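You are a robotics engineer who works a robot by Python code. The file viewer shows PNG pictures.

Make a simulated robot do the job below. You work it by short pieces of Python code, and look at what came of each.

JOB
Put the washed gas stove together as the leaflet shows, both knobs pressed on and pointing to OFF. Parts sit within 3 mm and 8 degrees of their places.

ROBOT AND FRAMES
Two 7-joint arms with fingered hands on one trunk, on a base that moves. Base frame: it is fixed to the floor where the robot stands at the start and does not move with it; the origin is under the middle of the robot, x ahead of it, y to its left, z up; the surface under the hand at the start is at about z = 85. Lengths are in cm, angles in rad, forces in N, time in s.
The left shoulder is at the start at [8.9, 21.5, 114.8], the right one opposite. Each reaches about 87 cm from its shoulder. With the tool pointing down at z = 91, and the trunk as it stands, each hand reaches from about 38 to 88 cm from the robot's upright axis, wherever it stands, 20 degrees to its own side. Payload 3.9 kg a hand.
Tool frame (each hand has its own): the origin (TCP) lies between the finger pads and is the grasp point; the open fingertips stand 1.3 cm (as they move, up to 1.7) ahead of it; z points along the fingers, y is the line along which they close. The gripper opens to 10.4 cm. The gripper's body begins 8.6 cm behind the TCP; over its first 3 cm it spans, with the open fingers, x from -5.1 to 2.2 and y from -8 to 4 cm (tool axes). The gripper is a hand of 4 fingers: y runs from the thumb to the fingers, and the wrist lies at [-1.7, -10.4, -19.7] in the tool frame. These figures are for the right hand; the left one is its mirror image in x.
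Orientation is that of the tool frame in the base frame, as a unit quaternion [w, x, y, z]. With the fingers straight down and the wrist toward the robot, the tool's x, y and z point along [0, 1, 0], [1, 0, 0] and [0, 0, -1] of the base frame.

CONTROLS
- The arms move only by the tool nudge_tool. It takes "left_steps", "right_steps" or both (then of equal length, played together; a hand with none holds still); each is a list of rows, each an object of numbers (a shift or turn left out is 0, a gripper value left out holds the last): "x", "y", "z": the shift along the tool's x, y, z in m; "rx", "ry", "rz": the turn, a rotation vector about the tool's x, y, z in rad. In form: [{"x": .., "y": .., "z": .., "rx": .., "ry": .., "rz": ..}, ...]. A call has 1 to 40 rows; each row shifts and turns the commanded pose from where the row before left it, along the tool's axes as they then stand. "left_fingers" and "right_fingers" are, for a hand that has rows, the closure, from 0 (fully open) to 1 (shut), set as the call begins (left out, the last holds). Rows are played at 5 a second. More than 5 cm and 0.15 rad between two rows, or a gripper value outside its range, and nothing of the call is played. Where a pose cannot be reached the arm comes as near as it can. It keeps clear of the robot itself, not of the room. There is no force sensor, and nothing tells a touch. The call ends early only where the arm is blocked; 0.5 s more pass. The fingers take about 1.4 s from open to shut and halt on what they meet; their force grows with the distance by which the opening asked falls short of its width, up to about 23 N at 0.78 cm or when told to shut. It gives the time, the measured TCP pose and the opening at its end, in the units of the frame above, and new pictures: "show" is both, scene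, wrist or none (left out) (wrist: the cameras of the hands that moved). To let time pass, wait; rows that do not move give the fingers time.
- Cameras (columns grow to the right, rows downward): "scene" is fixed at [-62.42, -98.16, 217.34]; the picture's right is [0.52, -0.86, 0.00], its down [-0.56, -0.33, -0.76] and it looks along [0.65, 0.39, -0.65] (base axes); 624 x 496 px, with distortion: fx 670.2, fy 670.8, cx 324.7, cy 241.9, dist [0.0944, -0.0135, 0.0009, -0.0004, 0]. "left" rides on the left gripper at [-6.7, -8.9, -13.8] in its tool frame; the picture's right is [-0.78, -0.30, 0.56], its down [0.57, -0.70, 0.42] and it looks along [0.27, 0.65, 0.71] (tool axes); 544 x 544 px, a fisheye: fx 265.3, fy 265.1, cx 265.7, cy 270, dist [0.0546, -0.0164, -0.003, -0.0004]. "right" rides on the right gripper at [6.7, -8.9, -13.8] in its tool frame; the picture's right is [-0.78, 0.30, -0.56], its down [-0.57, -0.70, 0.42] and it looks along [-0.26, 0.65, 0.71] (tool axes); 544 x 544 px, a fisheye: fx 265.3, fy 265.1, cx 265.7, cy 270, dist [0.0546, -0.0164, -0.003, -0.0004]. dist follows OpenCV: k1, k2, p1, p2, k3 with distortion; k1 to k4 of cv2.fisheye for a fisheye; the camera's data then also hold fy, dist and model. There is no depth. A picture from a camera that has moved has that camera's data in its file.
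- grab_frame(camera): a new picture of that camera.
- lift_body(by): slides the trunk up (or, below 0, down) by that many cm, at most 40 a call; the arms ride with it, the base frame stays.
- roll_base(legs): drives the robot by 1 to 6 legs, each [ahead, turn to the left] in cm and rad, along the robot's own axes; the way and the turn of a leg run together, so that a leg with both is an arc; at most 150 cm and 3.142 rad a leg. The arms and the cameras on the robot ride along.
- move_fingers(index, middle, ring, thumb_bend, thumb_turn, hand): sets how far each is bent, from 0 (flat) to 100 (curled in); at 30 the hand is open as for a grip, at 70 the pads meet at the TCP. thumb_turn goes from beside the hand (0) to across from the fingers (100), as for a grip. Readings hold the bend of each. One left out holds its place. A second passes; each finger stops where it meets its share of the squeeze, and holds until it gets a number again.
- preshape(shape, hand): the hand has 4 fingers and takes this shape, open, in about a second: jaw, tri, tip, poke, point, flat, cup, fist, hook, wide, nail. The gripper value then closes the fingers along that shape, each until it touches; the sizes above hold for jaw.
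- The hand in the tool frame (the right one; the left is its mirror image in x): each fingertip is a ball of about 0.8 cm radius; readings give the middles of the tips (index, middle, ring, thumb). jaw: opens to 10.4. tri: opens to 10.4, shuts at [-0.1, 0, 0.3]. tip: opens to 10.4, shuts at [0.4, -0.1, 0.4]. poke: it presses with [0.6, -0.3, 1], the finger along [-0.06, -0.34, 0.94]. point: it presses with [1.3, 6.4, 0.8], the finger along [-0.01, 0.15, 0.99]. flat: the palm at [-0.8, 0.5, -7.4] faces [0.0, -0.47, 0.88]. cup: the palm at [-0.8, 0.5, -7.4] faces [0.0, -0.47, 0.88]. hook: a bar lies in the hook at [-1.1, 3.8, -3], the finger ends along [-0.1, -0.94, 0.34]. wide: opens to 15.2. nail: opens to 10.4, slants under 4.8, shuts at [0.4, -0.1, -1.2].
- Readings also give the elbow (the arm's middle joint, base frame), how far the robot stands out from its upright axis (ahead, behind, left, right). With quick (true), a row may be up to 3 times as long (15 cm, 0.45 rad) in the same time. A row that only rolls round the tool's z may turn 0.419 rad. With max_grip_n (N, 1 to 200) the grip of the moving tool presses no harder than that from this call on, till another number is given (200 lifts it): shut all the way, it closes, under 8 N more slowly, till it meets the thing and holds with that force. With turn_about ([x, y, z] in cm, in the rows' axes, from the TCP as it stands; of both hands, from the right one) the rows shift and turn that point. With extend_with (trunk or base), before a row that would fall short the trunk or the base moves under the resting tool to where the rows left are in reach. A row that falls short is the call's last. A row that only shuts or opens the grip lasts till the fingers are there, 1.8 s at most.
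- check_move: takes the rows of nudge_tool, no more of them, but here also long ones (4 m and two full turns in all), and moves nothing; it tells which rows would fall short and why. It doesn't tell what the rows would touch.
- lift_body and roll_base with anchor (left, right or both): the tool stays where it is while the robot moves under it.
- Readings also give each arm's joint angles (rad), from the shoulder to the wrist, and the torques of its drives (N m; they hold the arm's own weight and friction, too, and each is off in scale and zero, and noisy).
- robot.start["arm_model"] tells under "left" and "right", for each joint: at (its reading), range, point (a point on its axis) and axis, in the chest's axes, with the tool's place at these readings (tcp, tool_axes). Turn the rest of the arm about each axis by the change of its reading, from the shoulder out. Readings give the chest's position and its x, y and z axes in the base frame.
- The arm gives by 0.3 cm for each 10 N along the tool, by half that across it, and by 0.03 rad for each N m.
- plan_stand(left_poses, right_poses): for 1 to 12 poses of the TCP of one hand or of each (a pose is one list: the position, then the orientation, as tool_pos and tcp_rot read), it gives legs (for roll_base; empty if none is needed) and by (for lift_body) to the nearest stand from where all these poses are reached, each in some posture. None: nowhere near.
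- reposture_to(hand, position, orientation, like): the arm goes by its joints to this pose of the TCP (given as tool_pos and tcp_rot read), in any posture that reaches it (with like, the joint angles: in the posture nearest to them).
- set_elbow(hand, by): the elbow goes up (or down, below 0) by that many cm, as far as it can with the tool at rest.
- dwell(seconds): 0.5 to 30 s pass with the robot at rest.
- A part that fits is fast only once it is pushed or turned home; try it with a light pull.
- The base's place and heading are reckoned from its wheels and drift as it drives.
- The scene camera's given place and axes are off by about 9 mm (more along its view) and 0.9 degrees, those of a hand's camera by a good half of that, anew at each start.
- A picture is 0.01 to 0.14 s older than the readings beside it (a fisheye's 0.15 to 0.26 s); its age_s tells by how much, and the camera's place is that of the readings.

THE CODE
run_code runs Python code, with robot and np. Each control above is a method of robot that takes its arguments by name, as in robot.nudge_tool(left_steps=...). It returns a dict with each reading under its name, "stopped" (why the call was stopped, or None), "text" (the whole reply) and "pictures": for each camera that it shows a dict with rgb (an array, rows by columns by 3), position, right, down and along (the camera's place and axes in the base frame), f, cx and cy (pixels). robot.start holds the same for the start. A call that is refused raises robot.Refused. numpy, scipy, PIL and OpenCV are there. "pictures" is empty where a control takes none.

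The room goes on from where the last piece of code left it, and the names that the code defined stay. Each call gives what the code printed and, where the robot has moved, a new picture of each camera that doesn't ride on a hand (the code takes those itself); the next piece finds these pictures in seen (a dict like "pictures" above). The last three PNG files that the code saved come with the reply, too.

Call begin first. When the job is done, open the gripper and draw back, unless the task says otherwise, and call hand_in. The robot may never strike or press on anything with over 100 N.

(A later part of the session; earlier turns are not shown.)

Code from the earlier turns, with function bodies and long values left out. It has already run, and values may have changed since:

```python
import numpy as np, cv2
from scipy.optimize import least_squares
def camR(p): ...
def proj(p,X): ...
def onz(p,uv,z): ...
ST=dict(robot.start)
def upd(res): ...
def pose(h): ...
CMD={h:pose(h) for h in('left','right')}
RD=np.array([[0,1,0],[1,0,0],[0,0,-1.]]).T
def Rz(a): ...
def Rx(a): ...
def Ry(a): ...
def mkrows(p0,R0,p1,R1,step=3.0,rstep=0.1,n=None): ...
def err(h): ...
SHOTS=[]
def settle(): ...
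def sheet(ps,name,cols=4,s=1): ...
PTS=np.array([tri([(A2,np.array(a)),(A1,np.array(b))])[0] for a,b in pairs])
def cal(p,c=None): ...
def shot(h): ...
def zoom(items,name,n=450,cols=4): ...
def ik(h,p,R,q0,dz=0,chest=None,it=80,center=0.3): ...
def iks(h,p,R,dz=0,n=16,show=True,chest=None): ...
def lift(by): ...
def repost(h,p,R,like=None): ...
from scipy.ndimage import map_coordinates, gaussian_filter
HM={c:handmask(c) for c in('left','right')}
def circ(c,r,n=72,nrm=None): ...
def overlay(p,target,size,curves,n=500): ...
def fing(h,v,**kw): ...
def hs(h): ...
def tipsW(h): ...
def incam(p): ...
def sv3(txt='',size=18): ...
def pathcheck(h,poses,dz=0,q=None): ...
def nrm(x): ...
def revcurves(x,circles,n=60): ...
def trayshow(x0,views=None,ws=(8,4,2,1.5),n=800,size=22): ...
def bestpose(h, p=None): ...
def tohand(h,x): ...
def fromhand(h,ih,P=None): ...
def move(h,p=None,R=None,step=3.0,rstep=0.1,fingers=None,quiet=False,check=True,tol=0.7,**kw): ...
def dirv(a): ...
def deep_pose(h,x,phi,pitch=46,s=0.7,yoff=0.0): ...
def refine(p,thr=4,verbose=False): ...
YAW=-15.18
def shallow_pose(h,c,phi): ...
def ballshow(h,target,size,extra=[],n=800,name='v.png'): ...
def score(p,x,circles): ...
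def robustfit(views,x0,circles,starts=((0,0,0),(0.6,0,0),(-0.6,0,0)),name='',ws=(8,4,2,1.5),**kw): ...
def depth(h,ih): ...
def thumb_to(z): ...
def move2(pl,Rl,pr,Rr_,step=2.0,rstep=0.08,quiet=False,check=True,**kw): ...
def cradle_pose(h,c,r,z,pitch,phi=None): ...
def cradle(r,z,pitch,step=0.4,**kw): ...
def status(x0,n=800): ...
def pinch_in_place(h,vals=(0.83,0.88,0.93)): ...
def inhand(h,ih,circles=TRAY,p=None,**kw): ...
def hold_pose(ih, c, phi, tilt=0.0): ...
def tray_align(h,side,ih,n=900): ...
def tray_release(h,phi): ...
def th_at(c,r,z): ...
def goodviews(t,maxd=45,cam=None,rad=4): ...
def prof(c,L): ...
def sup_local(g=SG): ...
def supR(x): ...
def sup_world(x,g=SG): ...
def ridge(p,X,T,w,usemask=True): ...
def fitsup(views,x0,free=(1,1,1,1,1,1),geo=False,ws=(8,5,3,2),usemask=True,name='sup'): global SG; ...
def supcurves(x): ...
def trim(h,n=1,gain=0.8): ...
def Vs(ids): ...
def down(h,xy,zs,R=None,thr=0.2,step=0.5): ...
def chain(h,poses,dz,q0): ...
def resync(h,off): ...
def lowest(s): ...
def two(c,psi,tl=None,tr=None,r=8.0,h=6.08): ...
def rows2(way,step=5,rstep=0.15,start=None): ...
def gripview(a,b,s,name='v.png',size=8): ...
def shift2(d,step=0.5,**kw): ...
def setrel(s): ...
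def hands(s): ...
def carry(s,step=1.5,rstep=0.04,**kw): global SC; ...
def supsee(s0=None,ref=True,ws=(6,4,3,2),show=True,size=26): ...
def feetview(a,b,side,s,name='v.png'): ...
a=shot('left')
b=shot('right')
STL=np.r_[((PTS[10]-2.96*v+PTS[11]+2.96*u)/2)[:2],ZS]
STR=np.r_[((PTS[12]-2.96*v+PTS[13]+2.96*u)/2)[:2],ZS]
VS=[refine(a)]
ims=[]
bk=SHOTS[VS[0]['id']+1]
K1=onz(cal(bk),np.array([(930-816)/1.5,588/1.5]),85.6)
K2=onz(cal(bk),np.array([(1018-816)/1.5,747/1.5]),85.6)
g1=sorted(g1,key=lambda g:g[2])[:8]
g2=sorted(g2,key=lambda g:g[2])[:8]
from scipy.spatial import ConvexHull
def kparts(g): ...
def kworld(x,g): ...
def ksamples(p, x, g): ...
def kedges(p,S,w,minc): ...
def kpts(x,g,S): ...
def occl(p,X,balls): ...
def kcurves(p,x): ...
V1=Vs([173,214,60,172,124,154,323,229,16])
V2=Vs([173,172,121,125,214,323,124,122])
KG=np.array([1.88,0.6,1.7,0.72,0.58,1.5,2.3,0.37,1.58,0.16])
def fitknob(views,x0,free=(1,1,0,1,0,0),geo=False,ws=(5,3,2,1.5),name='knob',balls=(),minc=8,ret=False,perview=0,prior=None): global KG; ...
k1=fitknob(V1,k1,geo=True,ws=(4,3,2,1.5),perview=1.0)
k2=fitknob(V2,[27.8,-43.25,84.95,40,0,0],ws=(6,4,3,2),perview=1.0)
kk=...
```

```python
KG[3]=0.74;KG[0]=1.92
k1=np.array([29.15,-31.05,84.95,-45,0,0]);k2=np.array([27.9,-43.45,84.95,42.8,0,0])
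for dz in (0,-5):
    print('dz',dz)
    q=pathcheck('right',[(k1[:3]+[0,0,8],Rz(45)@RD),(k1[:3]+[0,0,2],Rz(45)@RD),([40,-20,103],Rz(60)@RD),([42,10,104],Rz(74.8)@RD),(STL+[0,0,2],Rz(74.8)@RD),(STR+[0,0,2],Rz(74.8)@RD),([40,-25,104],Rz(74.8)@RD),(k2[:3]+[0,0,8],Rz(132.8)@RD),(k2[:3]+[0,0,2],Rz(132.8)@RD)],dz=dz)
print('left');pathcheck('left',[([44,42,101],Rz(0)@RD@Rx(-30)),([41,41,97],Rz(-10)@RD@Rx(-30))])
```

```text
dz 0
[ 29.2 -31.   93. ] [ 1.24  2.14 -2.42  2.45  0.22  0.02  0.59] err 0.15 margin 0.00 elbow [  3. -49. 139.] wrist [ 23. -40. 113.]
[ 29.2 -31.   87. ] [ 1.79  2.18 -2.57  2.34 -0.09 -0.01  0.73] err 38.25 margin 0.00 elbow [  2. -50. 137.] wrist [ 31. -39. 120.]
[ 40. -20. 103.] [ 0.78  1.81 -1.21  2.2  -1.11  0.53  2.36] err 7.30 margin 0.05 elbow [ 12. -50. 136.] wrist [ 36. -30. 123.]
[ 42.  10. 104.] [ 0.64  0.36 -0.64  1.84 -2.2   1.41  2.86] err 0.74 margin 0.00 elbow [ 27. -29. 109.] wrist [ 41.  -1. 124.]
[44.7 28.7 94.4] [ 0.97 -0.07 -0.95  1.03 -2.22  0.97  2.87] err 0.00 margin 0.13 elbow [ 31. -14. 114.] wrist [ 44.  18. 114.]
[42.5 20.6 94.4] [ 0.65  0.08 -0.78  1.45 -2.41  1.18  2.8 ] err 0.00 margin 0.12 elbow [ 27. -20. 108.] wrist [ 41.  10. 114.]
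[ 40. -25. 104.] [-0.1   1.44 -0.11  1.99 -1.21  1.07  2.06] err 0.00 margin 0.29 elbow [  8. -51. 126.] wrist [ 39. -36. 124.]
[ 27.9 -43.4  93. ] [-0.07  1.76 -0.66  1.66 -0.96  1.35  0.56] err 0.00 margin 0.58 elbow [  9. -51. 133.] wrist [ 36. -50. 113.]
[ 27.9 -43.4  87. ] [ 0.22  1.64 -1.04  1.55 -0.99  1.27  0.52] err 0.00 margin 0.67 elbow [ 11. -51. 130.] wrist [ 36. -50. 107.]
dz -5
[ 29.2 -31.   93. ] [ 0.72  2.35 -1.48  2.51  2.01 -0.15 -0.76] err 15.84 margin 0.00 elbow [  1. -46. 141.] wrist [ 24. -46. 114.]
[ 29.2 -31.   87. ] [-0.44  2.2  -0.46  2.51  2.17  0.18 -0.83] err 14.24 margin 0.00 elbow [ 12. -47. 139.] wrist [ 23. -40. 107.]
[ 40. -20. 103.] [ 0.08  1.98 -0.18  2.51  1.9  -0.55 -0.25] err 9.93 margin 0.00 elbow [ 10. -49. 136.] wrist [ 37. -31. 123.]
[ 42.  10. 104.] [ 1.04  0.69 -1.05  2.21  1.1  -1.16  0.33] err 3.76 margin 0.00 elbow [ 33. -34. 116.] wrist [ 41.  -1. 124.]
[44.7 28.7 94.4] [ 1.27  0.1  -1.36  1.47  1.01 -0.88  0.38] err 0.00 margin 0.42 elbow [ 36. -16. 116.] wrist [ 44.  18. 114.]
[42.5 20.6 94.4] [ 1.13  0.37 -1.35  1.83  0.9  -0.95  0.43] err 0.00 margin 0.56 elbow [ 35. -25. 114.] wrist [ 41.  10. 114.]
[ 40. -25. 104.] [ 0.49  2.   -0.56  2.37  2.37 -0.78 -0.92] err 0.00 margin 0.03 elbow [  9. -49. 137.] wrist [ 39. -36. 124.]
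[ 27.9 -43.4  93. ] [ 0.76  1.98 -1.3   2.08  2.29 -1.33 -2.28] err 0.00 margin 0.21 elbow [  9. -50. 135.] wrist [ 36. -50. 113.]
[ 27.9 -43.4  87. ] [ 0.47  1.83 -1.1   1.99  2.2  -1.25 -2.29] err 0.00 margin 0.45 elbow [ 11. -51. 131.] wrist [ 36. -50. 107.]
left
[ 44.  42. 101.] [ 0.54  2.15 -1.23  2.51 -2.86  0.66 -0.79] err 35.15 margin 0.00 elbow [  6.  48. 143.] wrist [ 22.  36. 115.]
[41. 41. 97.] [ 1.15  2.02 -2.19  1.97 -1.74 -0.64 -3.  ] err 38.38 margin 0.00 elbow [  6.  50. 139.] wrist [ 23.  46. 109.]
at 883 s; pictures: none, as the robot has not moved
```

```python
print(ST['trunk travel left (down, up)'])
for dz in (6,10):
    print('dz',dz)
    q=pathcheck('right',[([42,-34,102],Rz(45)@RD),(k1[:3]+[0,0,7],Rz(45)@RD),(k1[:3]+[0,0,2],Rz(45)@RD),([40,-25,96],Rz(60)@RD),([42,-8,103],Rz(74.8)@RD),([42,10,104],Rz(74.8)@RD),(STL+[0,0,2],Rz(74.8)@RD),(STR+[0,0,2],Rz(74.8)@RD),([40,-25,104],Rz(74.8)@RD),(k2[:3]+[0,0,8],Rz(132.8)@RD),(k2[:3]+[0,0,2],Rz(132.8)@RD)],dz=dz)
    print('left');pathcheck('left',[([50,38,104],Rz(10)@RD@Rx(-20)),([46,42,101],Rz(0)@RD@Rx(-30)),([41,41,97],Rz(-10)@RD@Rx(-30))],dz=dz)
```

```text
[-74.9, 19.1]
dz 6
[ 42. -34. 102.] [ 0.59  1.92 -1.17  2.28  1.84 -0.3  -0.49] err 0.00 margin 0.18 elbow [ 10. -50. 144.] wrist [ 36. -43. 122.]
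[ 29.2 -31.   92. ] [-0.72  1.65 -0.43  2.19 -0.05  0.    0.86] err 0.00 margin 0.15 elbow [  3. -51. 137.] wrist [ 23. -40. 112.]
[ 29.2 -31.   87. ] [-0.45  1.5  -0.72  2.01 -0.31  0.04  1.03] err 0.00 margin 0.37 elbow [  3. -51. 132.] wrist [ 23. -40. 107.]
[ 40. -25.  96.] [ 0.69  1.63 -1.5   1.97 -0.81  0.3   1.78] err 0.00 margin 0.45 elbow [ 15. -51. 137.] wrist [ 36. -35. 116.]
[ 42.  -8. 103.] [ 1.16  1.29 -1.58  1.98 -1.34  0.51  2.5 ] err 0.00 margin 0.50 elbow [ 26. -46. 137.] wrist [ 41. -19. 123.]
[ 42.  10. 104.] [ 0.56  0.38 -0.71  1.78 -2.23  1.28  2.79] err 0.00 margin 0.05 elbow [ 25. -30. 114.] wrist [ 41.  -1. 124.]
[44.7 28.7 94.4] [ 0.96 -0.1  -1.06  0.87 -2.14  0.81  2.8 ] err 0.00 margin 0.21 elbow [ 30. -13. 120.] wrist [ 44.  18. 114.]
[42.5 20.6 94.4] [ 0.61  0.08 -0.85  1.32 -2.39  1.03  2.74] err 0.00 margin 0.18 elbow [ 26. -20. 113.] wrist [ 41.  10. 114.]
[ 40. -25. 104.] [-0.09  1.32 -0.22  1.93 -1.32  1.04  2.  ] err 0.00 margin 0.36 elbow [  8. -50. 128.] wrist [ 39. -36. 124.]
[ 27.9 -43.4  93. ] [ 0.07  1.59 -0.85  1.54 -1.06  1.32  0.54] err 0.00 margin 0.66 elbow [ 10. -51. 134.] wrist [ 36. -50. 113.]
[ 27.9 -43.4  87. ] [ 0.28  1.48 -1.15  1.39 -1.03  1.22  0.47] err 0.00 margin 0.72 elbow [ 12. -51. 131.] wrist [ 36. -50. 107.]
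left
[ 50.  38. 104.] [ 0.42  1.81 -0.9   2.19 -2.86  0.66 -1.42] err 3.74 margin 0.00 elbow [ 11.  51. 142.] wrist [ 33.  36. 119.]
[ 46.  42. 101.] [-0.68  1.15  0.21  1.94 -2.53  0.11 -2.59] err 6.16 margin 0.00 elbow [ -4.  48. 127.] wrist [ 27.  44. 113.]
[41. 41. 97.] [-0.78  1.33  0.06  1.85 -2.42 -0.24 -2.68] err 0.00 margin 0.32 elbow [ -3.  50. 132.] wrist [ 23.  46. 109.]
dz 10
[ 42. -34. 102.] [ 0.66  1.82 -1.34  2.21  1.68 -0.23 -0.42] err 0.00 margin 0.28 elbow [ 11. -51. 146.] wrist [ 36. -43. 122.]
[ 29.2 -31.   92. ] [-0.5   1.54 -0.68  2.11  0.09 -0.03  0.65] err 0.00 margin 0.26 elbow [  3. -51. 137.] wrist [ 23. -40. 112.]
[ 29.2 -31.   87. ] [-0.35  1.39 -0.85  1.93 -0.11  0.02  0.78] err 0.00 margin 0.44 elbow [  3. -50. 133.] wrist [ 23. -40. 107.]
[ 40. -25.  96.] [ 0.83  1.54 -1.77  1.93 -0.47  0.17  1.42] err 0.00 margin 0.51 elbow [ 17. -50. 140.] wrist [ 36. -35. 116.]
[ 42.  -8. 103.] [ 1.21  1.22 -1.75  1.92 -1.28  0.38  2.42] err 0.00 margin 0.58 elbow [ 27. -45. 140.] wrist [ 41. -19. 123.]
[ 42.  10. 104.] [ 0.52  0.39 -0.75  1.72 -2.25  1.19  2.75] err 0.00 margin 0.05 elbow [ 24. -30. 117.] wrist [ 41.  -1. 124.]
[44.7 28.7 94.4] [ 0.97 -0.15 -1.15  0.72 -2.01  0.68  2.71] err 0.00 margin 0.25 elbow [ 30. -12. 124.] wrist [ 44.  18. 114.]
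[42.5 20.6 94.4] [ 0.61  0.08 -0.91  1.21 -2.35  0.91  2.7 ] err 0.00 margin 0.22 elbow [ 26. -20. 117.] wrist [ 41.  10. 114.]
[ 40. -25. 104.] [-0.07  1.27 -0.32  1.87 -1.36  0.98  1.94] err 0.00 margin 0.41 elbow [  8. -50. 130.] wrist [ 39. -36. 124.]
[ 27.9 -43.4  93. ] [ 0.13  1.49 -0.93  1.44 -1.1   1.29  0.52] err 0.00 margin 0.72 elbow [ 11. -51. 135.] wrist [ 36. -50. 113.]
[ 27.9 -43.4  87. ] [ 0.29  1.36 -1.2   1.26 -1.04  1.2   0.43] err 0.00 margin 0.74 elbow [ 13. -50. 132.] wrist [ 36. -50. 107.]
left
[ 50.  38. 104.] [ 0.19  1.67 -0.71  2.12 -2.86  0.67 -1.46] err 7.92 margin 0.00 elbow [ 11.  51. 141.] wrist [ 33.  36. 119.]
[ 46.  42. 101.] [-0.6   1.09  0.1   1.85 -2.56  0.05 -2.65] err 0.00 margin 0.00 elbow [ -3.  47. 129.] wrist [ 27.  44. 113.]
[41. 41. 97.] [-0.63  1.28 -0.12  1.74 -2.43 -0.29 -2.74] err 0.00 margin 0.27 elbow [ -2.  49. 133.] wrist [ 23.  46. 109.]
at 883 s; pictures: none, as the robot has not moved
```

```python
move('left',[48,32,104],Rz(20)@RD)
lift(7)
cL=SHOTS[VS[0]['id']];pc=cal(cL);off=cL['tR'].T@(pc['position']-cL['tp']);Rc=cL['tR'].T@camR(pc)
def fakecam(p,R,base=pc,off=off,Rc=Rc):
    q=dict(base);q['position']=p+R@off;q['right'],q['down'],q['along']=(R@Rc).T;return q
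res=[]
q0=np.array(ST['left_joint angles']);print(q0)
for yaw in (-60,-45,-30,-20,-10):
  for pit in (-15,-30):
    for roll in (0,):
      for xy in ((43,39),(42,43),(46,41)):
        p=np.array([*xy,97.5]);R=Rz(yaw)@RD@Rx(pit)@Ry(roll);c=fakecam(p,R)
        uv=proj(c,np.array([STL,STR,PTS[11],PTS[13]])+[0,0,1]);rr=np.hypot(uv[:,0]-266,uv[:,1]-270)
        if uv.max()>535 or rr.max()>285: continue
        u_=uv.round().astype(int);m=HM['left'][u_[:,1],u_[:,0]]
        d=c['position']-STL-[0,0,1.5]
        q,e,mg,pts=ik('left',p,R,q0)
        S=iks('left',p,R,show=False,n=8)
        print(yaw,pit,xy,'mask',m,'d %.0f el %.0f az %.0f'%(np.linalg.norm(d),np.degrees(np.arcsin(d[2]/np.linalg.norm(d))),np.degrees(np.arctan2(d[1],d[0]))),'cont e%.1f m%.2f'%(e,mg),q.round(1),'best',(S[0][0].round(1),round(S[0][1],2)) if S else None)
```

```text
left at [ 47.83  32.18 104.05] err [-0.17  0.18  0.05] [ 0.2 -0.1 -0.5] w 2.95
chest [0.17, -0.03, 136.58] [(array([-0.06,  0.19,  0.01]), array([ 0.188, -0.131, -0.303])), (array([-0.16,  0.1 ,  0.17]), array([-0.042,  0.157, -0.158]))]
[ 1.862  1.784 -2.122  2.175 -2.149  0.885 -1.799]
-60 -15 (43, 39) mask [0 0 0 0] d 27 el 33 az 128 cont e0.0 m0.00 [ 1.5  1.6 -2.3  1.6 -2.9 -0.8 -2.2] best (array([-0. ,  1.6, -0.8,  1.6, -0.2,  0.8,  1. ]), np.float64(0.94))
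-60 -15 (42, 43) mask [0 0 0 0] d 30 el 29 az 124 cont e0.2 m0.00 [ 1.4  1.6 -2.3  1.5 -2.9 -0.9 -2.3] best (array([ 0.3,  1.7, -1.2,  1.5,  0.1,  0.8,  0.8]), np.float64(0.89))
-60 -15 (46, 41) mask [0 0 0 0] d 27 el 33 az 119 cont e0.0 m0.05 [ 1.4  1.5 -2.3  1.4 -2.8 -0.9 -2.2] best (array([ 0.2,  1.5, -1. ,  1.4, -0.2,  0.8,  1. ]), np.float64(1.04))
-60 -30 (43, 39) mask [0 0 0 0] d 27 el 24 az 127 cont e0.0 m0.16 [ 1.   1.6 -1.9  1.4 -2.7 -1.1 -2.4] best (array([ 0.1,  1.5, -1. ,  1.5,  0.1,  1. ,  0.7]), np.float64(1.03))
-60 -30 (42, 43) mask [0 0 0 0] d 31 el 21 az 124 cont e0.0 m0.16 [ 1.   1.5 -2.   1.2 -2.7 -1.2 -2.4] best (array([-0. ,  1.5, -0.8,  1.3,  0. ,  1.1,  0.8]), np.float64(0.9))
-60 -30 (46, 41) mask [0 0 0 0] d 27 el 24 az 119 cont e0.0 m0.20 [ 1.1  1.5 -2.   1.2 -2.7 -1.2 -2.3] best (array([ 0.3,  1.5, -1.2,  1.3,  0.2,  1.1,  0.7]), np.float64(0.96))
-45 -15 (43, 39) mask [0 0 0 0] d 26 el 35 az 137 cont e0.0 m0.03 [ 1.3  1.7 -2.1  1.7 -2.8 -0.5 -2.2] best (array([-0.4,  1.4, -0.3,  1.7, -0.5,  0.6,  1.3]), np.float64(0.75))
-45 -15 (42, 43) mask [0 0 0 0] d 29 el 31 az 131 cont e0.2 m0.00 [ 1.2  1.7 -2.   1.6 -2.9 -0.7 -2.2] best (array([-0.4,  0.9,  0.2,  1.5, -1.3,  1.1,  1.6]), np.float64(0.78))
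-45 -15 (46, 41) mask [0 0 0 0] d 25 el 35 az 127 cont e0.0 m0.09 [ 1.4  1.6 -2.2  1.6 -2.8 -0.6 -2.2] best (array([-0.3,  0.9,  0.1,  1.4, -1.2,  1. ,  1.7]), np.float64(0.89))
-45 -30 (43, 39) mask [0 0 0 0] d 26 el 25 az 137 cont e0.0 m0.29 [ 0.7  1.7 -1.6  1.6 -2.6 -0.8 -2.4] best (array([-0.2,  1.6, -0.8,  1.7,  0.5,  0.7,  0.5]), np.float64(0.79))
-45 -30 (42, 43) mask [0 0 0 0] d 29 el 22 az 132 cont e0.0 m0.27 [ 0.7  1.7 -1.7  1.4 -2.6 -1.  -2.4] best (array([-0.1,  1.6, -1. ,  1.6,  0.5,  0.9,  0.5]), np.float64(0.88))
-45 -30 (46, 41) mask [0 0 0 0] d 25 el 26 az 128 cont e0.0 m0.29 [ 0.9  1.6 -1.8  1.4 -2.6 -0.9 -2.4] best (array([-0.2,  1.4, -0.6,  1.5,  0.2,  0.8,  0.8]), np.float64(0.97))
-30 -15 (43, 39) mask [0 0 0 0] d 24 el 37 az 146 cont e0.0 m0.25 [ 0.8  1.8 -1.6  1.8 -2.6 -0.3 -2.3] best (array([-0.5,  1.5, -0.3,  1.9,  0.2,  0.2,  0.9]), np.float64(0.6))
-30 -15 (42, 43) mask [0 0 0 0] d 27 el 33 az 139 cont e0.0 m0.18 [ 0.7  1.8 -1.6  1.8 -2.7 -0.4 -2.2] best (array([-0.5,  1.7, -0.5,  1.9,  0.8,  0.3,  0.4]), np.float64(0.57))
-30 -15 (46, 41) mask [0 0 0 0] d 23 el 39 az 135 cont e0.0 m0.22 [ 1.1  1.7 -1.9  1.7 -2.6 -0.4 -2.2] best (array([-0.4,  0.9,  0.1,  1.6, -1.3,  0.8,  1.9]), np.float64(0.77))
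-30 -30 (43, 39) mask [0 0 0 0] d 24 el 27 az 146 cont e0.0 m0.36 [ 0.3  1.7 -1.2  1.7 -2.3 -0.7 -2.6] best (array([-0.5,  0.5,  0.3,  1.6, -1.3,  0.9,  1.6]), np.float64(0.69))
-30 -30 (42, 43) mask [0 0 0 0] d 27 el 24 az 140 cont e0.0 m0.44 [ 0.3  1.8 -1.3  1.6 -2.3 -0.8 -2.6] best (array([-0.1,  1.7, -0.9,  1.9,  1.1,  0.7,  0.1]), np.float64(0.62))
-30 -30 (46, 41) mask [0 0 0 0] d 23 el 28 az 137 cont e0.0 m0.48 [ 0.5  1.7 -1.4  1.6 -2.3 -0.7 -2.5] best (array([-0.1,  1.6, -0.8,  1.9,  1. ,  0.5,  0.2]), np.float64(0.65))
-20 -15 (43, 39) mask [0 0 0 0] d 23 el 39 az 152 cont e0.0 m0.53 [ 0.   1.8 -0.8  1.9 -2.3 -0.2 -2.5] best (array([-0.6,  1.4, -0.2,  1.9, -0.3,  0.1,  1.3]), np.float64(0.53))
-20 -15 (42, 43) mask [0 0 0 0] d 25 el 35 az 144 cont e0.0 m0.50 [ 0.4  1.9 -1.2  1.8 -2.4 -0.3 -2.4] best (array([-0.7,  1.4, -0.1,  1.9, -0.2,  0.2,  1.2]), np.float64(0.46))
-20 -15 (46, 41) mask [0 0 0 0] d 22 el 42 az 141 cont e0.0 m0.45 [ 0.7  1.8 -1.5  1.8 -2.4 -0.2 -2.3] best (array([-0.5,  1.4, -0.3,  1.8, -0.2,  0.1,  1.3]), np.float64(0.69))
-20 -30 (43, 39) mask [0 0 0 0] d 23 el 29 az 153 cont e0.0 m0.10 [ 0.1  1.7 -1.1  1.8 -2.  -0.6 -2.9] best (array([-0.6,  0.8,  0. ,  1.8, -0.7,  0.4,  1.3]), np.float64(0.52))
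-20 -30 (42, 43) mask [0 0 0 0] d 26 el 25 az 145 cont e0.0 m0.24 [ 0.1  1.8 -1.1  1.7 -2.1 -0.7 -2.8] best (array([-0.5,  0.3,  0.5,  2. ,  1.4, -1. , -1. ]), np.float64(0.5))
-20 -30 (46, 41) mask [0 0 0 0] d 22 el 31 az 143 cont e0.0 m0.43 [-0.3  1.6 -0.4  1.7 -2.4 -0.4 -2.5] best (array([-0.5,  0.9, -0. ,  1.7, -0.6,  0.4,  1.3]), np.float64(0.62))
-10 -15 (43, 39) mask [0 0 0 0] d 22 el 42 az 159 cont e0.0 m0.46 [-0.6  1.6 -0.1  1.9 -2.4  0.1 -2.5] best (array([-0.4,  0.2,  0.5,  1.9, -2.1,  1. ,  2.3]), np.float64(0.62))
-10 -15 (42, 43) mask [0 0 0 0] d 24 el 38 az 149 cont e35.6 m0.00 [ 2.2  2.1 -2.6  1.9 -2.4 -0.1 -2.5] best (array([-0.4,  0.3,  0.6,  1.8, -2. ,  1. ,  2.2]), np.float64(0.71))
-10 -15 (46, 41) mask [0 0 0 0] d 21 el 45 az 147 cont e0.0 m0.54 [-0.2  1.7 -0.4  1.8 -2.3  0.  -2.4] best (array([-0.3,  0.4,  0.5,  1.8, -2. ,  0.9,  2.3]), np.float64(0.69))
-10 -30 (43, 39) mask [0 0 0 0] d 22 el 31 az 160 cont e40.5 m0.00 [-0.8  1.7 -0.   2.3 -2.9  0.5 -1.1] best (array([-0.7,  0.7,  0.1,  1.8, -1. ,  0.3,  1.6]), np.float64(0.5))
-10 -30 (42, 43) mask [0 0 0 0] d 24 el 27 az 151 cont e0.8 m0.00 [ 0.2  1.8 -1.3  1.8 -1.7 -0.7 -3. ] best (array([-0.5,  0.2,  0.5,  2.1,  1.2, -0.8, -0.9]), np.float64(0.41))
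at 887 s; pictures: scene
```

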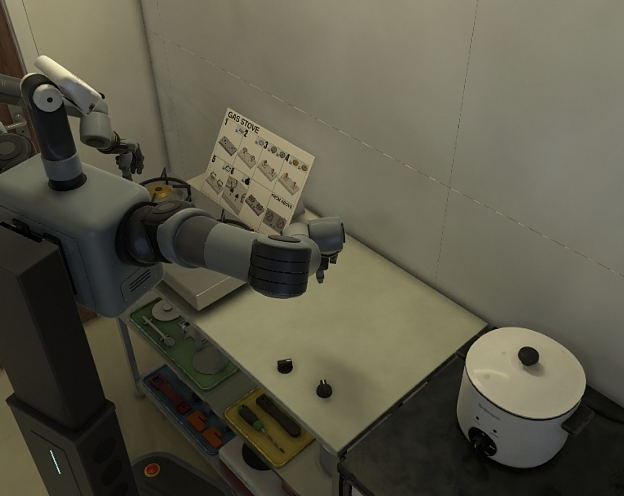

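```python
RO=Rz(-30)@RD@Rx(-28)
way=[([46,43,106],Rz(-15)@RD@Rx(-15)),([45,41,103],RO),([44.5,40.5,97.5],RO)]
p0,R0=CMD['left'];rows=[]
for p,R in way: rows+=mkrows(p0,R0,np.array(p,float),R,5,0.15);p0,R0=np.array(p,float),R
t=robot.check_move(left_steps=rows)['text'];print(t[:400])
if t.startswith('every'):
    for p,R in way: move('left',p,R)
    print(ST['left_joint angles'])
Rg=Rz(45)@RD
way=[([38,-33,100],Rg),(k1[:3]+[0,0,7],Rg),(k1[:3]+[0,0,2],Rg),([38,-27,96],Rz(60)@RD),([42,-8,104],Rz(74.8)@RD),([42,10,104],Rz(74.8)@RD),(STL+[0,0,10],Rz(74.8)@RD),(STL+[0,0,2],Rz(74.8)@RD)]
p0,R0=CMD['right'];rows=[]
for p,R in way: rows+=mkrows(p0,R0,np.array(p,float),R,5,0.15);p0,R0=np.array(p,float),R
t=robot.check_move(right_steps=rows)['text'];print(len(rows),t[:400])
```

```text
every row is in reach
left fingertips at the last pose, as now bent (base frame): [[45.9, 38.8, 98.3], [46.9, 40.6, 98.3], [43.3, 44.9, 102.0], [42.8, 41.7, 96.2]]
left at [ 45.93  43.09 106.14] err [-0.07  0.09  0.14] [-0.1 -0.3 -0.5] w 2.95
left at [ 45.05  41.08 103.22] err [0.05 0.08 0.22] [ 0.  -0.1  0. ] w 2.95
left at [44.44 40.8  97.67] err [-0.06  0.3   0.17] [ 0.  -0.1  0. ] w 2.95
[-0.157, 1.646, -0.59, 1.653, -2.649, -0.529, -2.33]
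24 every row is in reach
right fingertips at the last pose, as now bent (base frame): [[44.4, 31.1, 94.1], [46.3, 30.5, 94.1], [47.4, 27.2, 99.9], [44.1, 26.5, 94.2]]
at 894 s; pictures: scene
```

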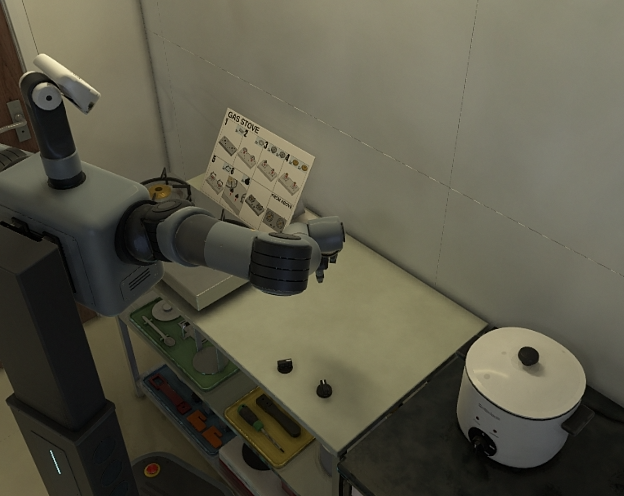

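```python
move('right',[38,-33,100],Rg,fingers=0.66)
move('right',k1[:3]+[0,0,7],Rg);settle();hs('right');print(ST['right_joint angles'])
b=shot('right');a=shot('left')
def handballs(h,r=1.15): 
    T=tipsW(h);p,R=pose(h);B=[]
    for i in (0,1,3):
        sg=-1 if i==3 else 1
        for k in range(5): B.append((T[i]+R@np.array([0,sg*0.55*k*(0.8 if k<3 else 0.7),-0.9*k]),r+0.1*k*(2 if i==3 else 1)))
    return B
kr=fitknob([b],k1,ws=(5,3,2),balls=handballs('right'))
sheet([overlay(refine(a),STL+[-1,-4,1],18,[circ(STL+[0,0,1.5],0.3,12),circ(STR+[0,0,1.5],0.3,12)],800),overlay(b,kr[:3]+[0,0,2],12,kcurves(b,kr),800)],'v.png',2)
```

```text
right at [ 37.79 -32.89 100.36] err [-0.21  0.11  0.36] [-0.1 -0.1 -0. ] w 3.23
Traceback (most recent call last):
  File "code156", line 2, in <module>
    move('right',k1[:3]+[0,0,7],Rg);settle();hs('right');print(ST['right_joint angles'])
    ~~~~^^^^^^^^^^^^^^^^^^^^^^^^^^^
  File "code43", line 9, in move
    if not ok: raise RuntimeError('unreachable: '+t)
               ^^^^^^^^^^^^^^^^^^^^^^^^^^^^^^^^^^^^^
RuntimeError: unreachable: right hand would fall short: row 3 (row 3: joint 1 at its end (1 is at the shoulder); short by 2.3 cm and 0.0 rad; another posture of the arm reaches the last pose; with extend_with the robot looks for a place from which the rows are in reach)
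right fingertips at the last pose, as now bent (base frame): [[30.0, -28.6, 91.9], [31.4, -30.0, 91.9], [30.5, -33.6, 97.7], [27.0, -32.8, 92.0]]
at 895 s; pictures: scene
```

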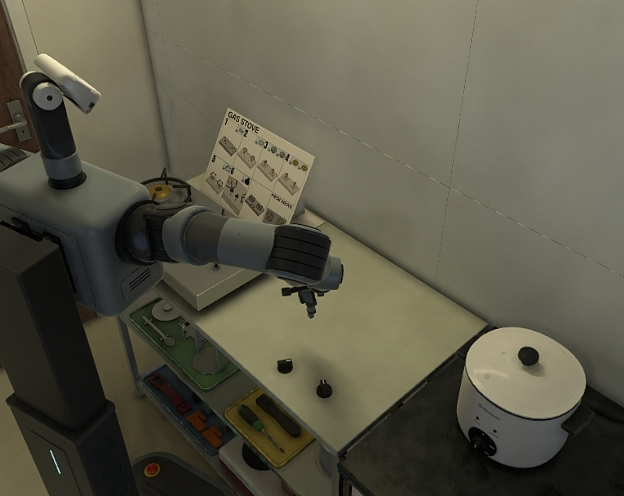

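```python
print(ST['right_joint angles'],ST['right_elbow'])
print('here');iks('right',*CMD['right'],n=30)
print('hover');iks('right',k1[:3]+[0,0,7],Rg,n=30)
print('stem');iks('right',STL+[0,0,3],Rz(74.8)@RD,n=30)
```

```text
[1.297, 1.958, -2.115, 2.37, 1.395, -0.157, -0.241] [8.31, -50.23, 145.57]
here
   [-0.48  0.89  0.22  1.93 -1.72  1.07  2.22] margin 0.58 elbow [ -2. -45. 121.]
   [-0.57  1.43 -0.02  1.93 -1.27  0.59  2.16] margin 0.58 elbow [  2. -51. 133.]
   [-0.42  1.84 -0.45  2.05 -0.45  0.23  1.57] margin 0.46 elbow [  8. -51. 143.]
   [ 0.12  1.91 -1.05  2.13 -0.18  0.17  1.31] margin 0.38 elbow [  9. -50. 144.]
   [-0.79  2.05 -0.1   2.26  0.93  0.06  0.34] margin 0.26 elbow [ 11. -49. 147.]
   [-0.5   0.78  0.17  2.3   1.15 -1.16 -0.57] margin 0.22 elbow [ -3. -43. 119.]
   [ 1.59 -0.21  2.28  2.02 -0.82 -1.73 -2.42] margin 0.19 elbow [ 35. -10. 134.]
   [-0.16  1.94 -0.6   2.33  1.52 -0.14 -0.25] margin 0.18 elbow [  9. -50. 145.]
   [ 0.52  1.94 -1.31  2.36  1.46 -0.14 -0.24] margin 0.15 elbow [  9. -50. 145.]
   [-0.91  2.41  0.1   1.97 -2.41 -0.31 -2.23] margin 0.15 elbow [ 19. -44. 152.]
   [ 2.9   1.99  2.44  1.99 -0.4   0.21  1.42] margin 0.07 elbow [  8. -50. 144.]
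hover
   [-0.73  0.57  0.23  1.98 -1.86  1.03  1.94] margin 0.42 elbow [-11. -37. 118.]
   [-0.64  1.61 -0.51  2.12 -0.28  0.04  1.07] margin 0.39 elbow [  3. -51. 137.]
   [-0.77  1.12 -0.03  1.97 -1.5   0.56  2.01] margin 0.38 elbow [ -6. -47. 128.]
   [ 1.13  1.77 -2.13  2.11 -2.64 -0.09 -2.53] margin 0.22 elbow [ 13. -50. 143.]
   [ 1.3   1.77 -2.31  2.29  2.58  0.12 -1.47] margin 0.22 elbow [ 13. -50. 144.]
   [-0.77  1.5  -0.29  2.3   0.81 -0.21 -0.05] margin 0.21 elbow [ -0. -51. 136.]
   [-0.72  0.36  0.14  2.32  0.93 -1.2  -0.92] margin 0.2 elbow [-11. -31. 115.]
   [ 1.32 -0.33  2.34  2.09 -0.53 -1.8  -2.57] margin 0.07 elbow [ 32. -10. 126.]
stem
   [ 1.06 -0.03 -1.43  1.22  0.87 -0.74  0.26] margin 0.37 elbow [ 32. -14. 122.]
   [ 1.75 -0.14 -2.31  1.15  0.52  0.03  1.71] margin 0.26 elbow [ 34.  -7. 137.]
   [ 1.01 -0.08 -1.14  0.87 -2.05  0.77  2.83] margin 0.17 elbow [ 31. -13. 122.]
at 895 s; pictures: none, as the robot has not moved
```

```python
r=upd(robot.set_elbow(hand='right',by=-20));print(r['text'][:200]);print(ST['right_joint angles'],ST['right_elbow'],err('right'))
def route(h,way,step=3,rstep=0.1):
    p0,R0=CMD[h];rows=[]
    for p,R in way: rows+=mkrows(p0,R0,np.array(p,float),R,step,rstep);p0,R0=np.array(p,float),R
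    t=robot.check_move(**{h+'_steps':rows[:40]})['text'];print(len(rows),t.split('\n')[0][:400]);return t.startswith('every')
route('right',way[1:],4,0.12)
```

```text
t: 895.9
left_tool_pos: [44.48, 40.82, 97.65]
left_tcp_rot: [0.21, 0.84, 0.485, 0.122]
left_gripper_width: 2.95
left_shape: tri
left_bend: [59.0, 59.0, 95.0, 58.0, 100.0]
left_fingertips: [[-0.96, 2.2
[1.299, 1.96, -2.115, 2.372, 1.396, -0.159, -0.239] [8.31, -50.23, 145.57] (array([-0.21,  0.12,  0.41]), array([-0.194, -0.168, -0.028]))
28 right hand would fall short: row 4, 5, 6, 17, 18, 19, 20, 21, 22, 23, 24, 25, 26, 27, 28 (row 4: joint 1 at its end (1 is at the shoulder); short by 2.3 cm and 0.0 rad; another posture of the arm reaches the last pose; with extend_with the robot looks for a place from which the rows are in reach)
at 896 s; pictures: scene
```

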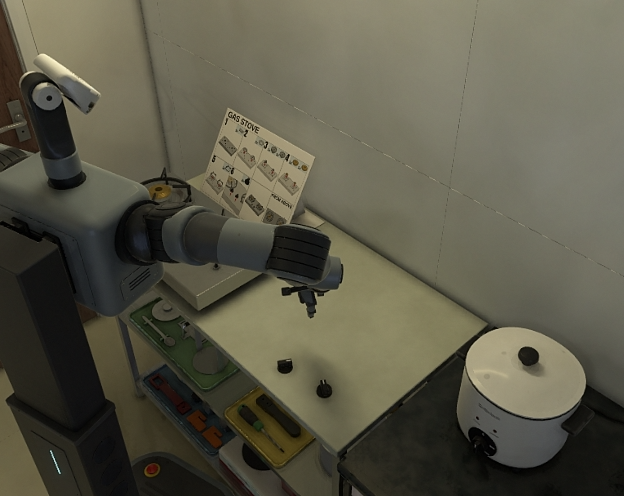

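```python
print(r['text'][-500:])
repost('right',[38,-33,99],Rg,like=[-0.5,0.78,0.17,2.28,1.15,-1.16,-0.57])
route('right',way[1:],4,0.12)
```

```text
-5.4], [0.04, -2.6, 0.33]]
right_joint angles: [1.299, 1.96, -2.115, 2.372, 1.396, -0.159, -0.239]
right_joint torques: [4.7, 5.01, 4.13, 0.94, -0.69, 0.53, 0.07]
right_elbow: [8.31, -50.23, 145.57]
right hand out of reach, approached as far as the arm can: row 1
trunk travel left (down, up): [-81.9, 12.1]
robot x, y, heading: [0.12, -0.19, 0.0]
stands out: [49.1, 23.5, 59.3, 57.1]
chest position: [0.06, -0.08, 136.89]
chest axes: [[1.0, 0.0, -0.0003], [0.0, 1.0, 0.0001], [0.0003, -0.0001, 1.0]]
right at [ 38.04 -32.96  99.02] (array([0.04, 0.04, 0.02]), array([0.15 , 0.062, 0.078])) [-0.492, 0.782, 0.157, 2.278, 1.148, -1.154, -0.585] [-3.56, -42.38, 118.12]
27 every row is in reach
at 900 s; pictures: scene
```

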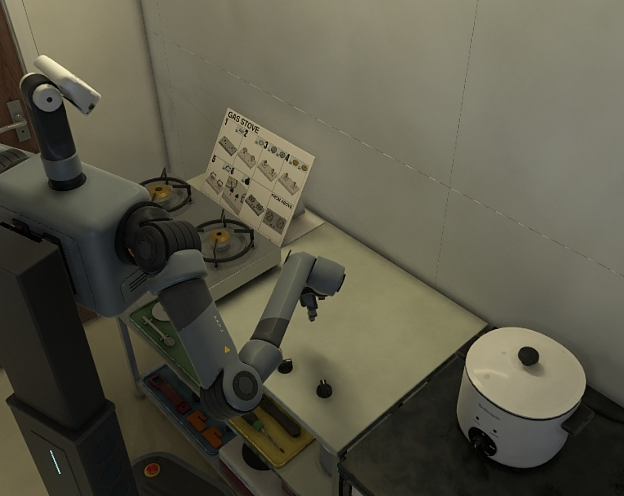

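```python
move('right',k1[:3]+[0,0,7],Rg,step=4,rstep=0.12);settle();hs('right');print(ST['right_joint angles'],ST['right_elbow'])
b=shot('right');a=shot('left')
def handballs(h,r=1.15): 
    T=tipsW(h);p,R=pose(h);B=[]
    for i in (0,1,3):
        sg=-1 if i==3 else 1
        for k in range(5): B.append((T[i]+R@np.array([0,sg*0.55*k*(0.8 if k<3 else 0.7),-0.9*k]),r+0.1*k*(2 if i==3 else 1)))
    return B
kr=fitknob([b],k1,ws=(5,3,2),balls=handballs('right'))
sheet([overlay(refine(a),STL+[-1,-4,1],18,[circ(STL+[0,0,1.5],0.3,12),circ(STR+[0,0,1.5],0.3,12)],800),overlay(b,kr[:3]+[0,0,2],12,kcurves(b,kr),800)],'v.png',2)
```

```text
right at [ 29.17 -30.96  92.03] err [0.02 0.09 0.08] [0.  0.  0.1] w 3.24
right tri w 3.24 bend [56.0, 56.0, 95.0, 58.0, 100.0] [[0.89, 2.53, 0.34], [-1.09, 2.54, 0.39], [-2.96, -0.68, -5.4], [0.04, -2.6, 0.33]]
[-0.775, 0.651, 0.068, 2.327, 1.026, -0.977, -0.768] [-11.17, -38.39, 119.76]
knob [ 29.01 -31.    84.95 -44.22   0.     0.  ]  n [43] med 0.16
at 902 s; pictures: scene, v.png
```

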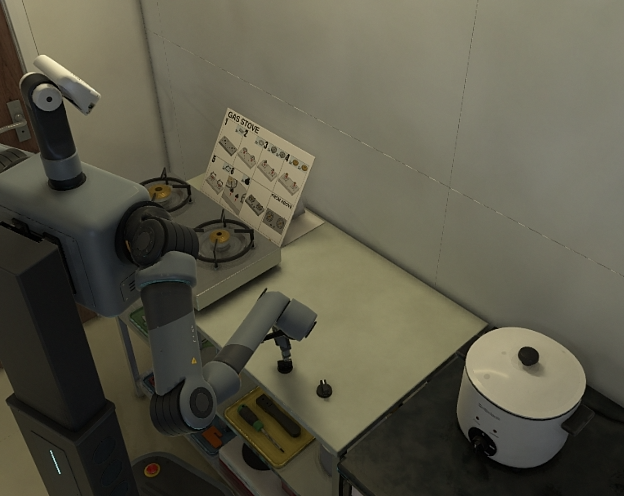

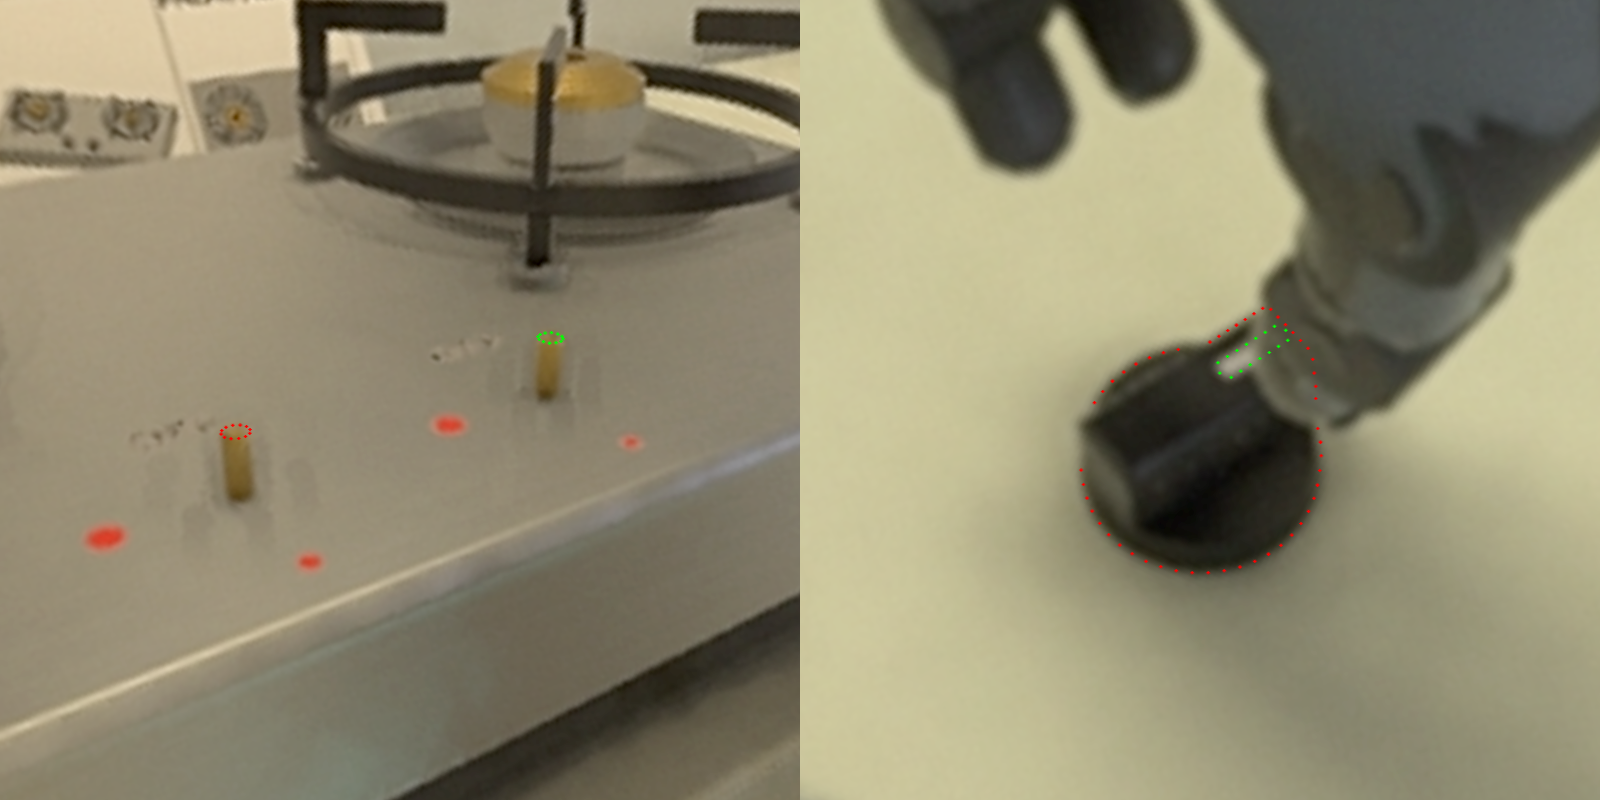

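```python
Rg=Rz(kr[3]+90-0.4)@RD
pg=np.r_[(kr[:2]+k1[:2])/2*0+kr[:2]+[0.03,-0.03],86.95]+Rg@np.array([0.05,0.08,0])
move('right',pg+[0,0,1.5],Rg,step=1.2);move('right',pg,Rg,step=0.5);settle()
b=shot('right');kr=fitknob([b],kr,ws=(3,2),balls=handballs('right'))
print(((tipsW('right')[[0,1,3]]-kr[:3])@supR(kr)).round(2))
sheet([overlay(b,kr[:3]+[0,0,1.5],9,kcurves(b,kr),800)],'v.png',1)
```

```text
right at [ 28.94 -30.95  88.56] err [-0.12 -0.02  0.11] [-0.1  0.1 -0.2] w 3.24
right at [ 29.02 -30.86  86.84] err [-0.04  0.07 -0.11] [ 0.   0.1 -0.3] w 3.24
knob [ 28.99 -31.04  84.95 -43.98   0.     0.  ]  n [35] med 0.13 
[[-0.95  2.67  1.57]
 [ 1.03  2.65  1.53]
 [-0.18 -2.47  1.59]]
at 904 s; pictures: scene, v.png
```

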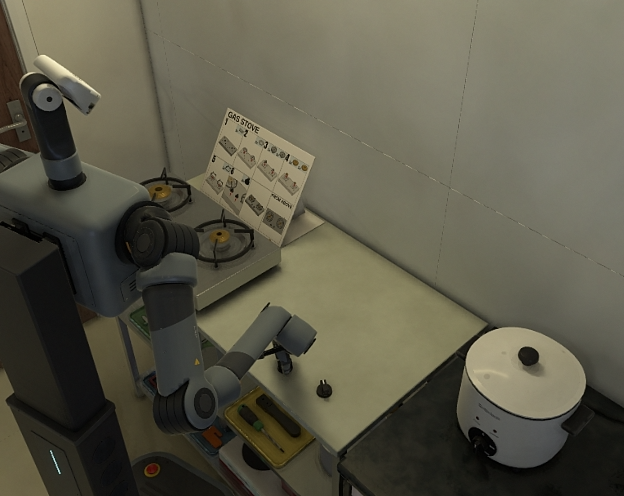

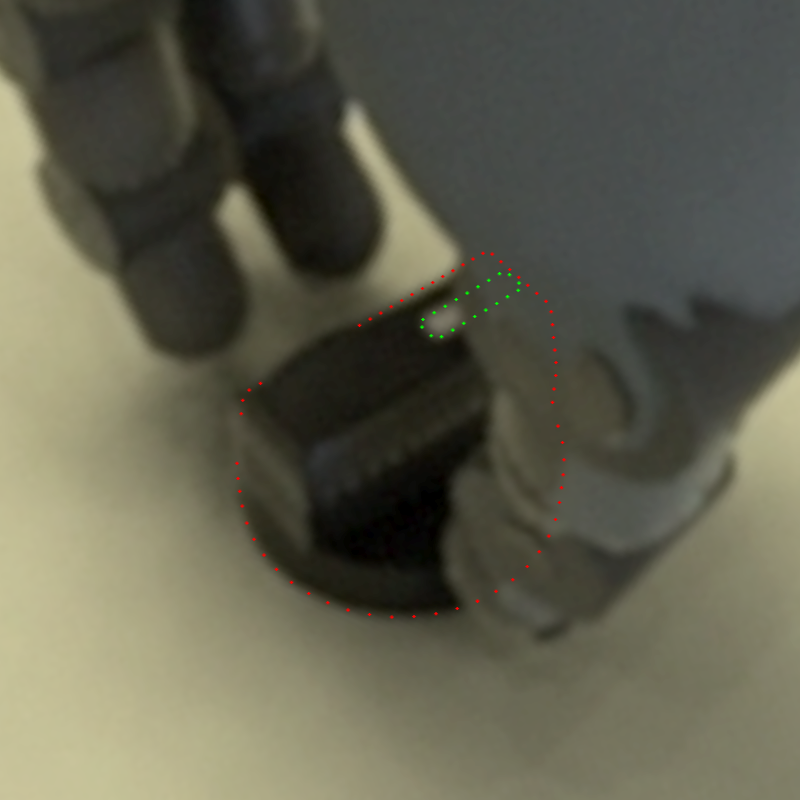

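```python
fing('right',1.0,max_grip_n=16);settle();hs('right')
b=shot('right');kg=fitknob([b],kr,ws=(3,2),balls=handballs('right',1.0))
move('right',pg+[0,0,2],Rg,step=0.6);settle();hs('right');upd(robot.dwell(seconds=2));hs('right')
b2=shot('right');kg2=fitknob([b2],kg+[0,0,2,0,0,0],ws=(3,2),balls=handballs('right',1.0))
sheet([overlay(b,kg[:3]+[0,0,1.5],8,kcurves(b,kg),800),overlay(b2,kg[:3]+[0,0,3.5],8,kcurves(b2,kg2),800)],'v.png',2)
```

```text
right tri w 1.05 bend [64.0, 67.0, 100.0, 66.0, 100.0] [[0.87, 1.41, 0.49], [-1.07, 1.3, 0.35], [-2.99, -0.72, -6.08], [-0.08, -1.6, 0.19]]
knob [ 29.08 -31.04  84.95 -42.63   0.     0.  ]  n [19] med 0.11 
right at [ 29.01 -30.9   88.94] err [-0.05  0.03 -0.01] [-0.1  0.  -0.3] w 1.1
right tri w 1.1 bend [64.0, 67.0, 100.0, 66.0, 100.0] [[0.87, 1.41, 0.49], [-1.07, 1.3, 0.35], [-3.04, -0.53, -6.34], [-0.08, -1.6, 0.19]]
right tri w 1.1 bend [64.0, 67.0, 100.0, 66.0, 100.0] [[0.87, 1.41, 0.49], [-1.07, 1.3, 0.35], [-3.04, -0.53, -6.34], [-0.08, -1.6, 0.19]]
knob [ 28.88 -31.05  86.95 -34.53   0.     0.  ]  n [23] med 0.10
at 910 s; pictures: scene, v.png
```

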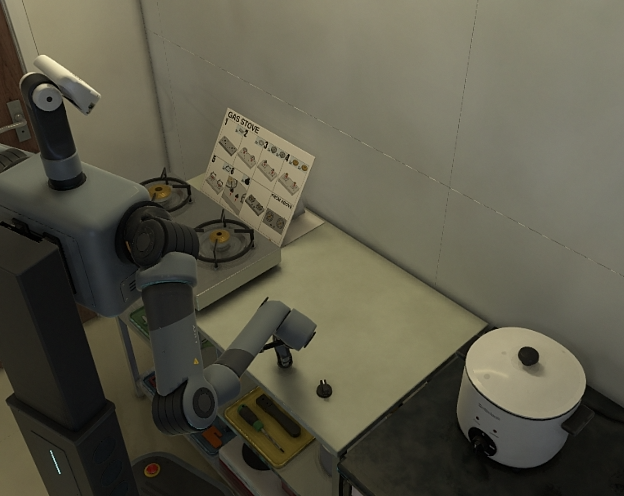

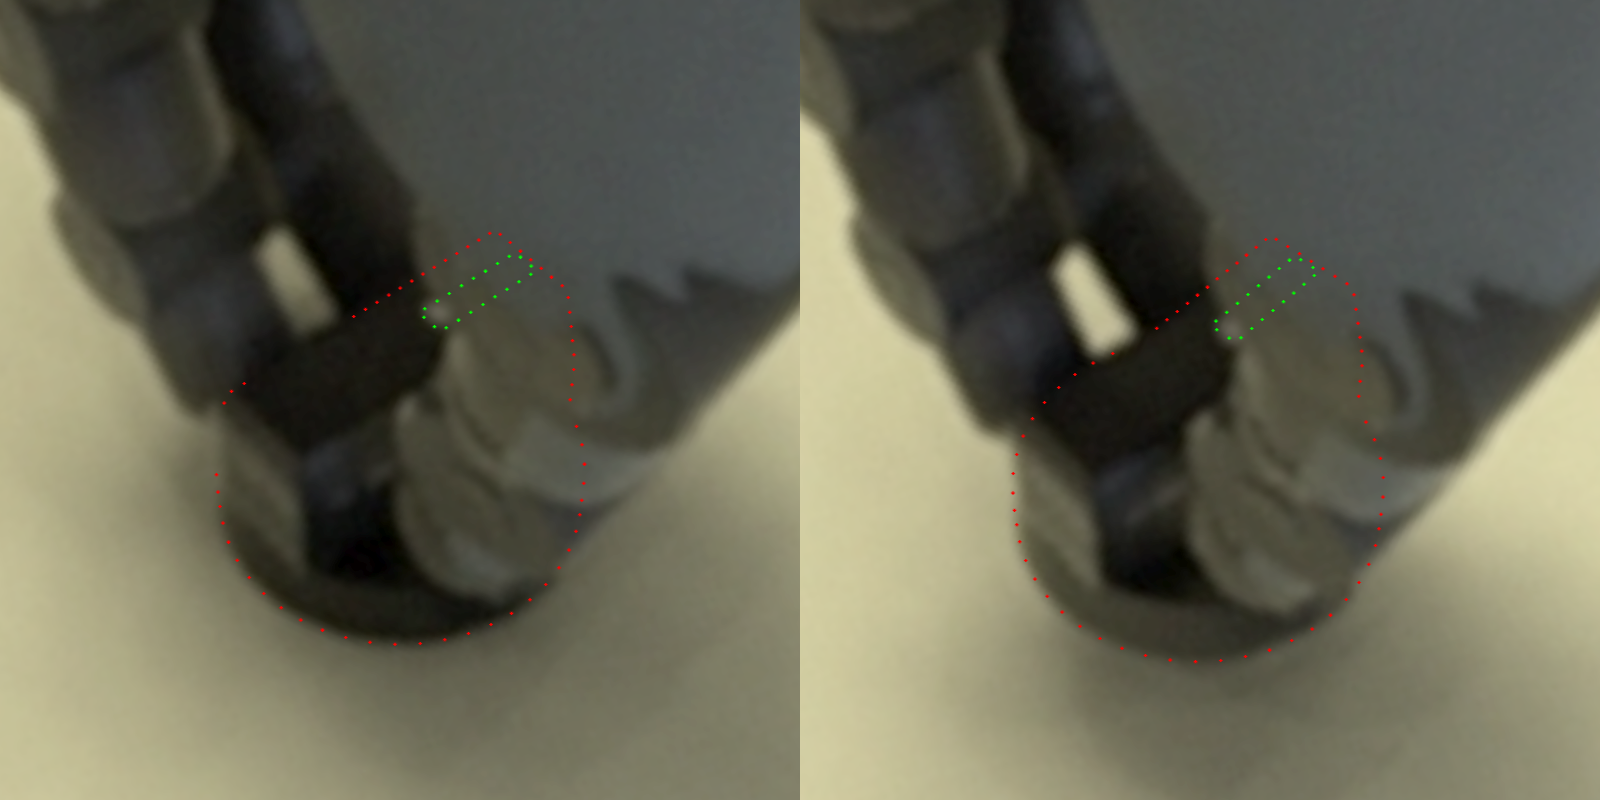

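```python
kin=np.r_[kg[:3],-43.5,0,0];KREL=(Rg.T@(kin[:3]-pg),Rg.T@supR(kin));print(KREL[0])
def khand(k): 
    R=supR(k)@KREL[1].T;return np.array(k[:3])-R@KREL[0],R
RK=khand(np.r_[STL,YAW,0,0])[1]
way=[([34,-29,92],Rz(52)@RD),([39,-25,99],Rz(62)@RD),([42,-8,104],RK),([42,10,104],RK),khand(np.r_[STL+[0,0,7],YAW,0,0]),khand(np.r_[STL+[0,0,2.6],YAW,0,0])]
if route('right',way+[khand(np.r_[STL,YAW,0,0])],3,0.1):
    for p,R in way: move('right',p,R,step=3)
settle();hs('right');print(ST['right_joint angles'])
KC=np.r_[STL+[0,0,2.6],YAW,0,0]
a=refine(shot('left'),verbose=True);b=refine(shot('right'),verbose=True)
def kshow(a,b,k,st,name='v.png',size=8): sheet([overlay(p,(st+[0,0,1]+k[:3]+[0,0,1])/2,size,kcurves(p,k)+[circ(st+[0,0,1.5],0.2,12),circ(st,0.3,12)],800) for p in (a,b)],name,2)
kshow(a,b,KC,STL)
```

```text
[-0.091 -0.064  2.   ]
29 every row is in reach
right at [ 33.98 -28.94  91.93] err [-0.02  0.06 -0.07] [-0.2  0.2 -0.1] w 1.1
right at [ 38.96 -24.99  99.  ] err [-0.04  0.01  0.  ] [-0.1  0.1  0.1] w 1.1
right at [ 41.97  -7.98 103.96] err [-0.03  0.02 -0.04] [-0.  -0.1 -0.2] w 1.11
right at [ 42.04   9.99 103.94] err [ 0.04 -0.01 -0.06] [ 0.1 -0.1 -0.2] w 0.99
right at [ 44.57  28.71 101.4 ] err [-0.05 -0.06  0.05] [-0.  -0.1 -0.1] w 0.97
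right at [44.66 29.   96.72] err [ 0.04  0.23 -0.23] [-0.  -0.1 -0.1] w 0.87
right tri w 0.83 bend [66.0, 68.0, 100.0, 67.0, 100.0] [[0.81, 1.22, 0.55], [-1.11, 1.16, 0.22], [-2.95, -0.34, -6.52], [-0.17, -1.33, 0.36]]
[0.99, -0.038, -1.33, 1.264, 0.785, -0.843, 0.241]
refine 6 [ 0.015 -0.041 -0.048] [-0.075 -0.02  -0.034]
refine 6 [ 0.101 -0.047 -0.084] [0.05  0.026 0.012]
at 920 s; pictures: scene, v.png
```

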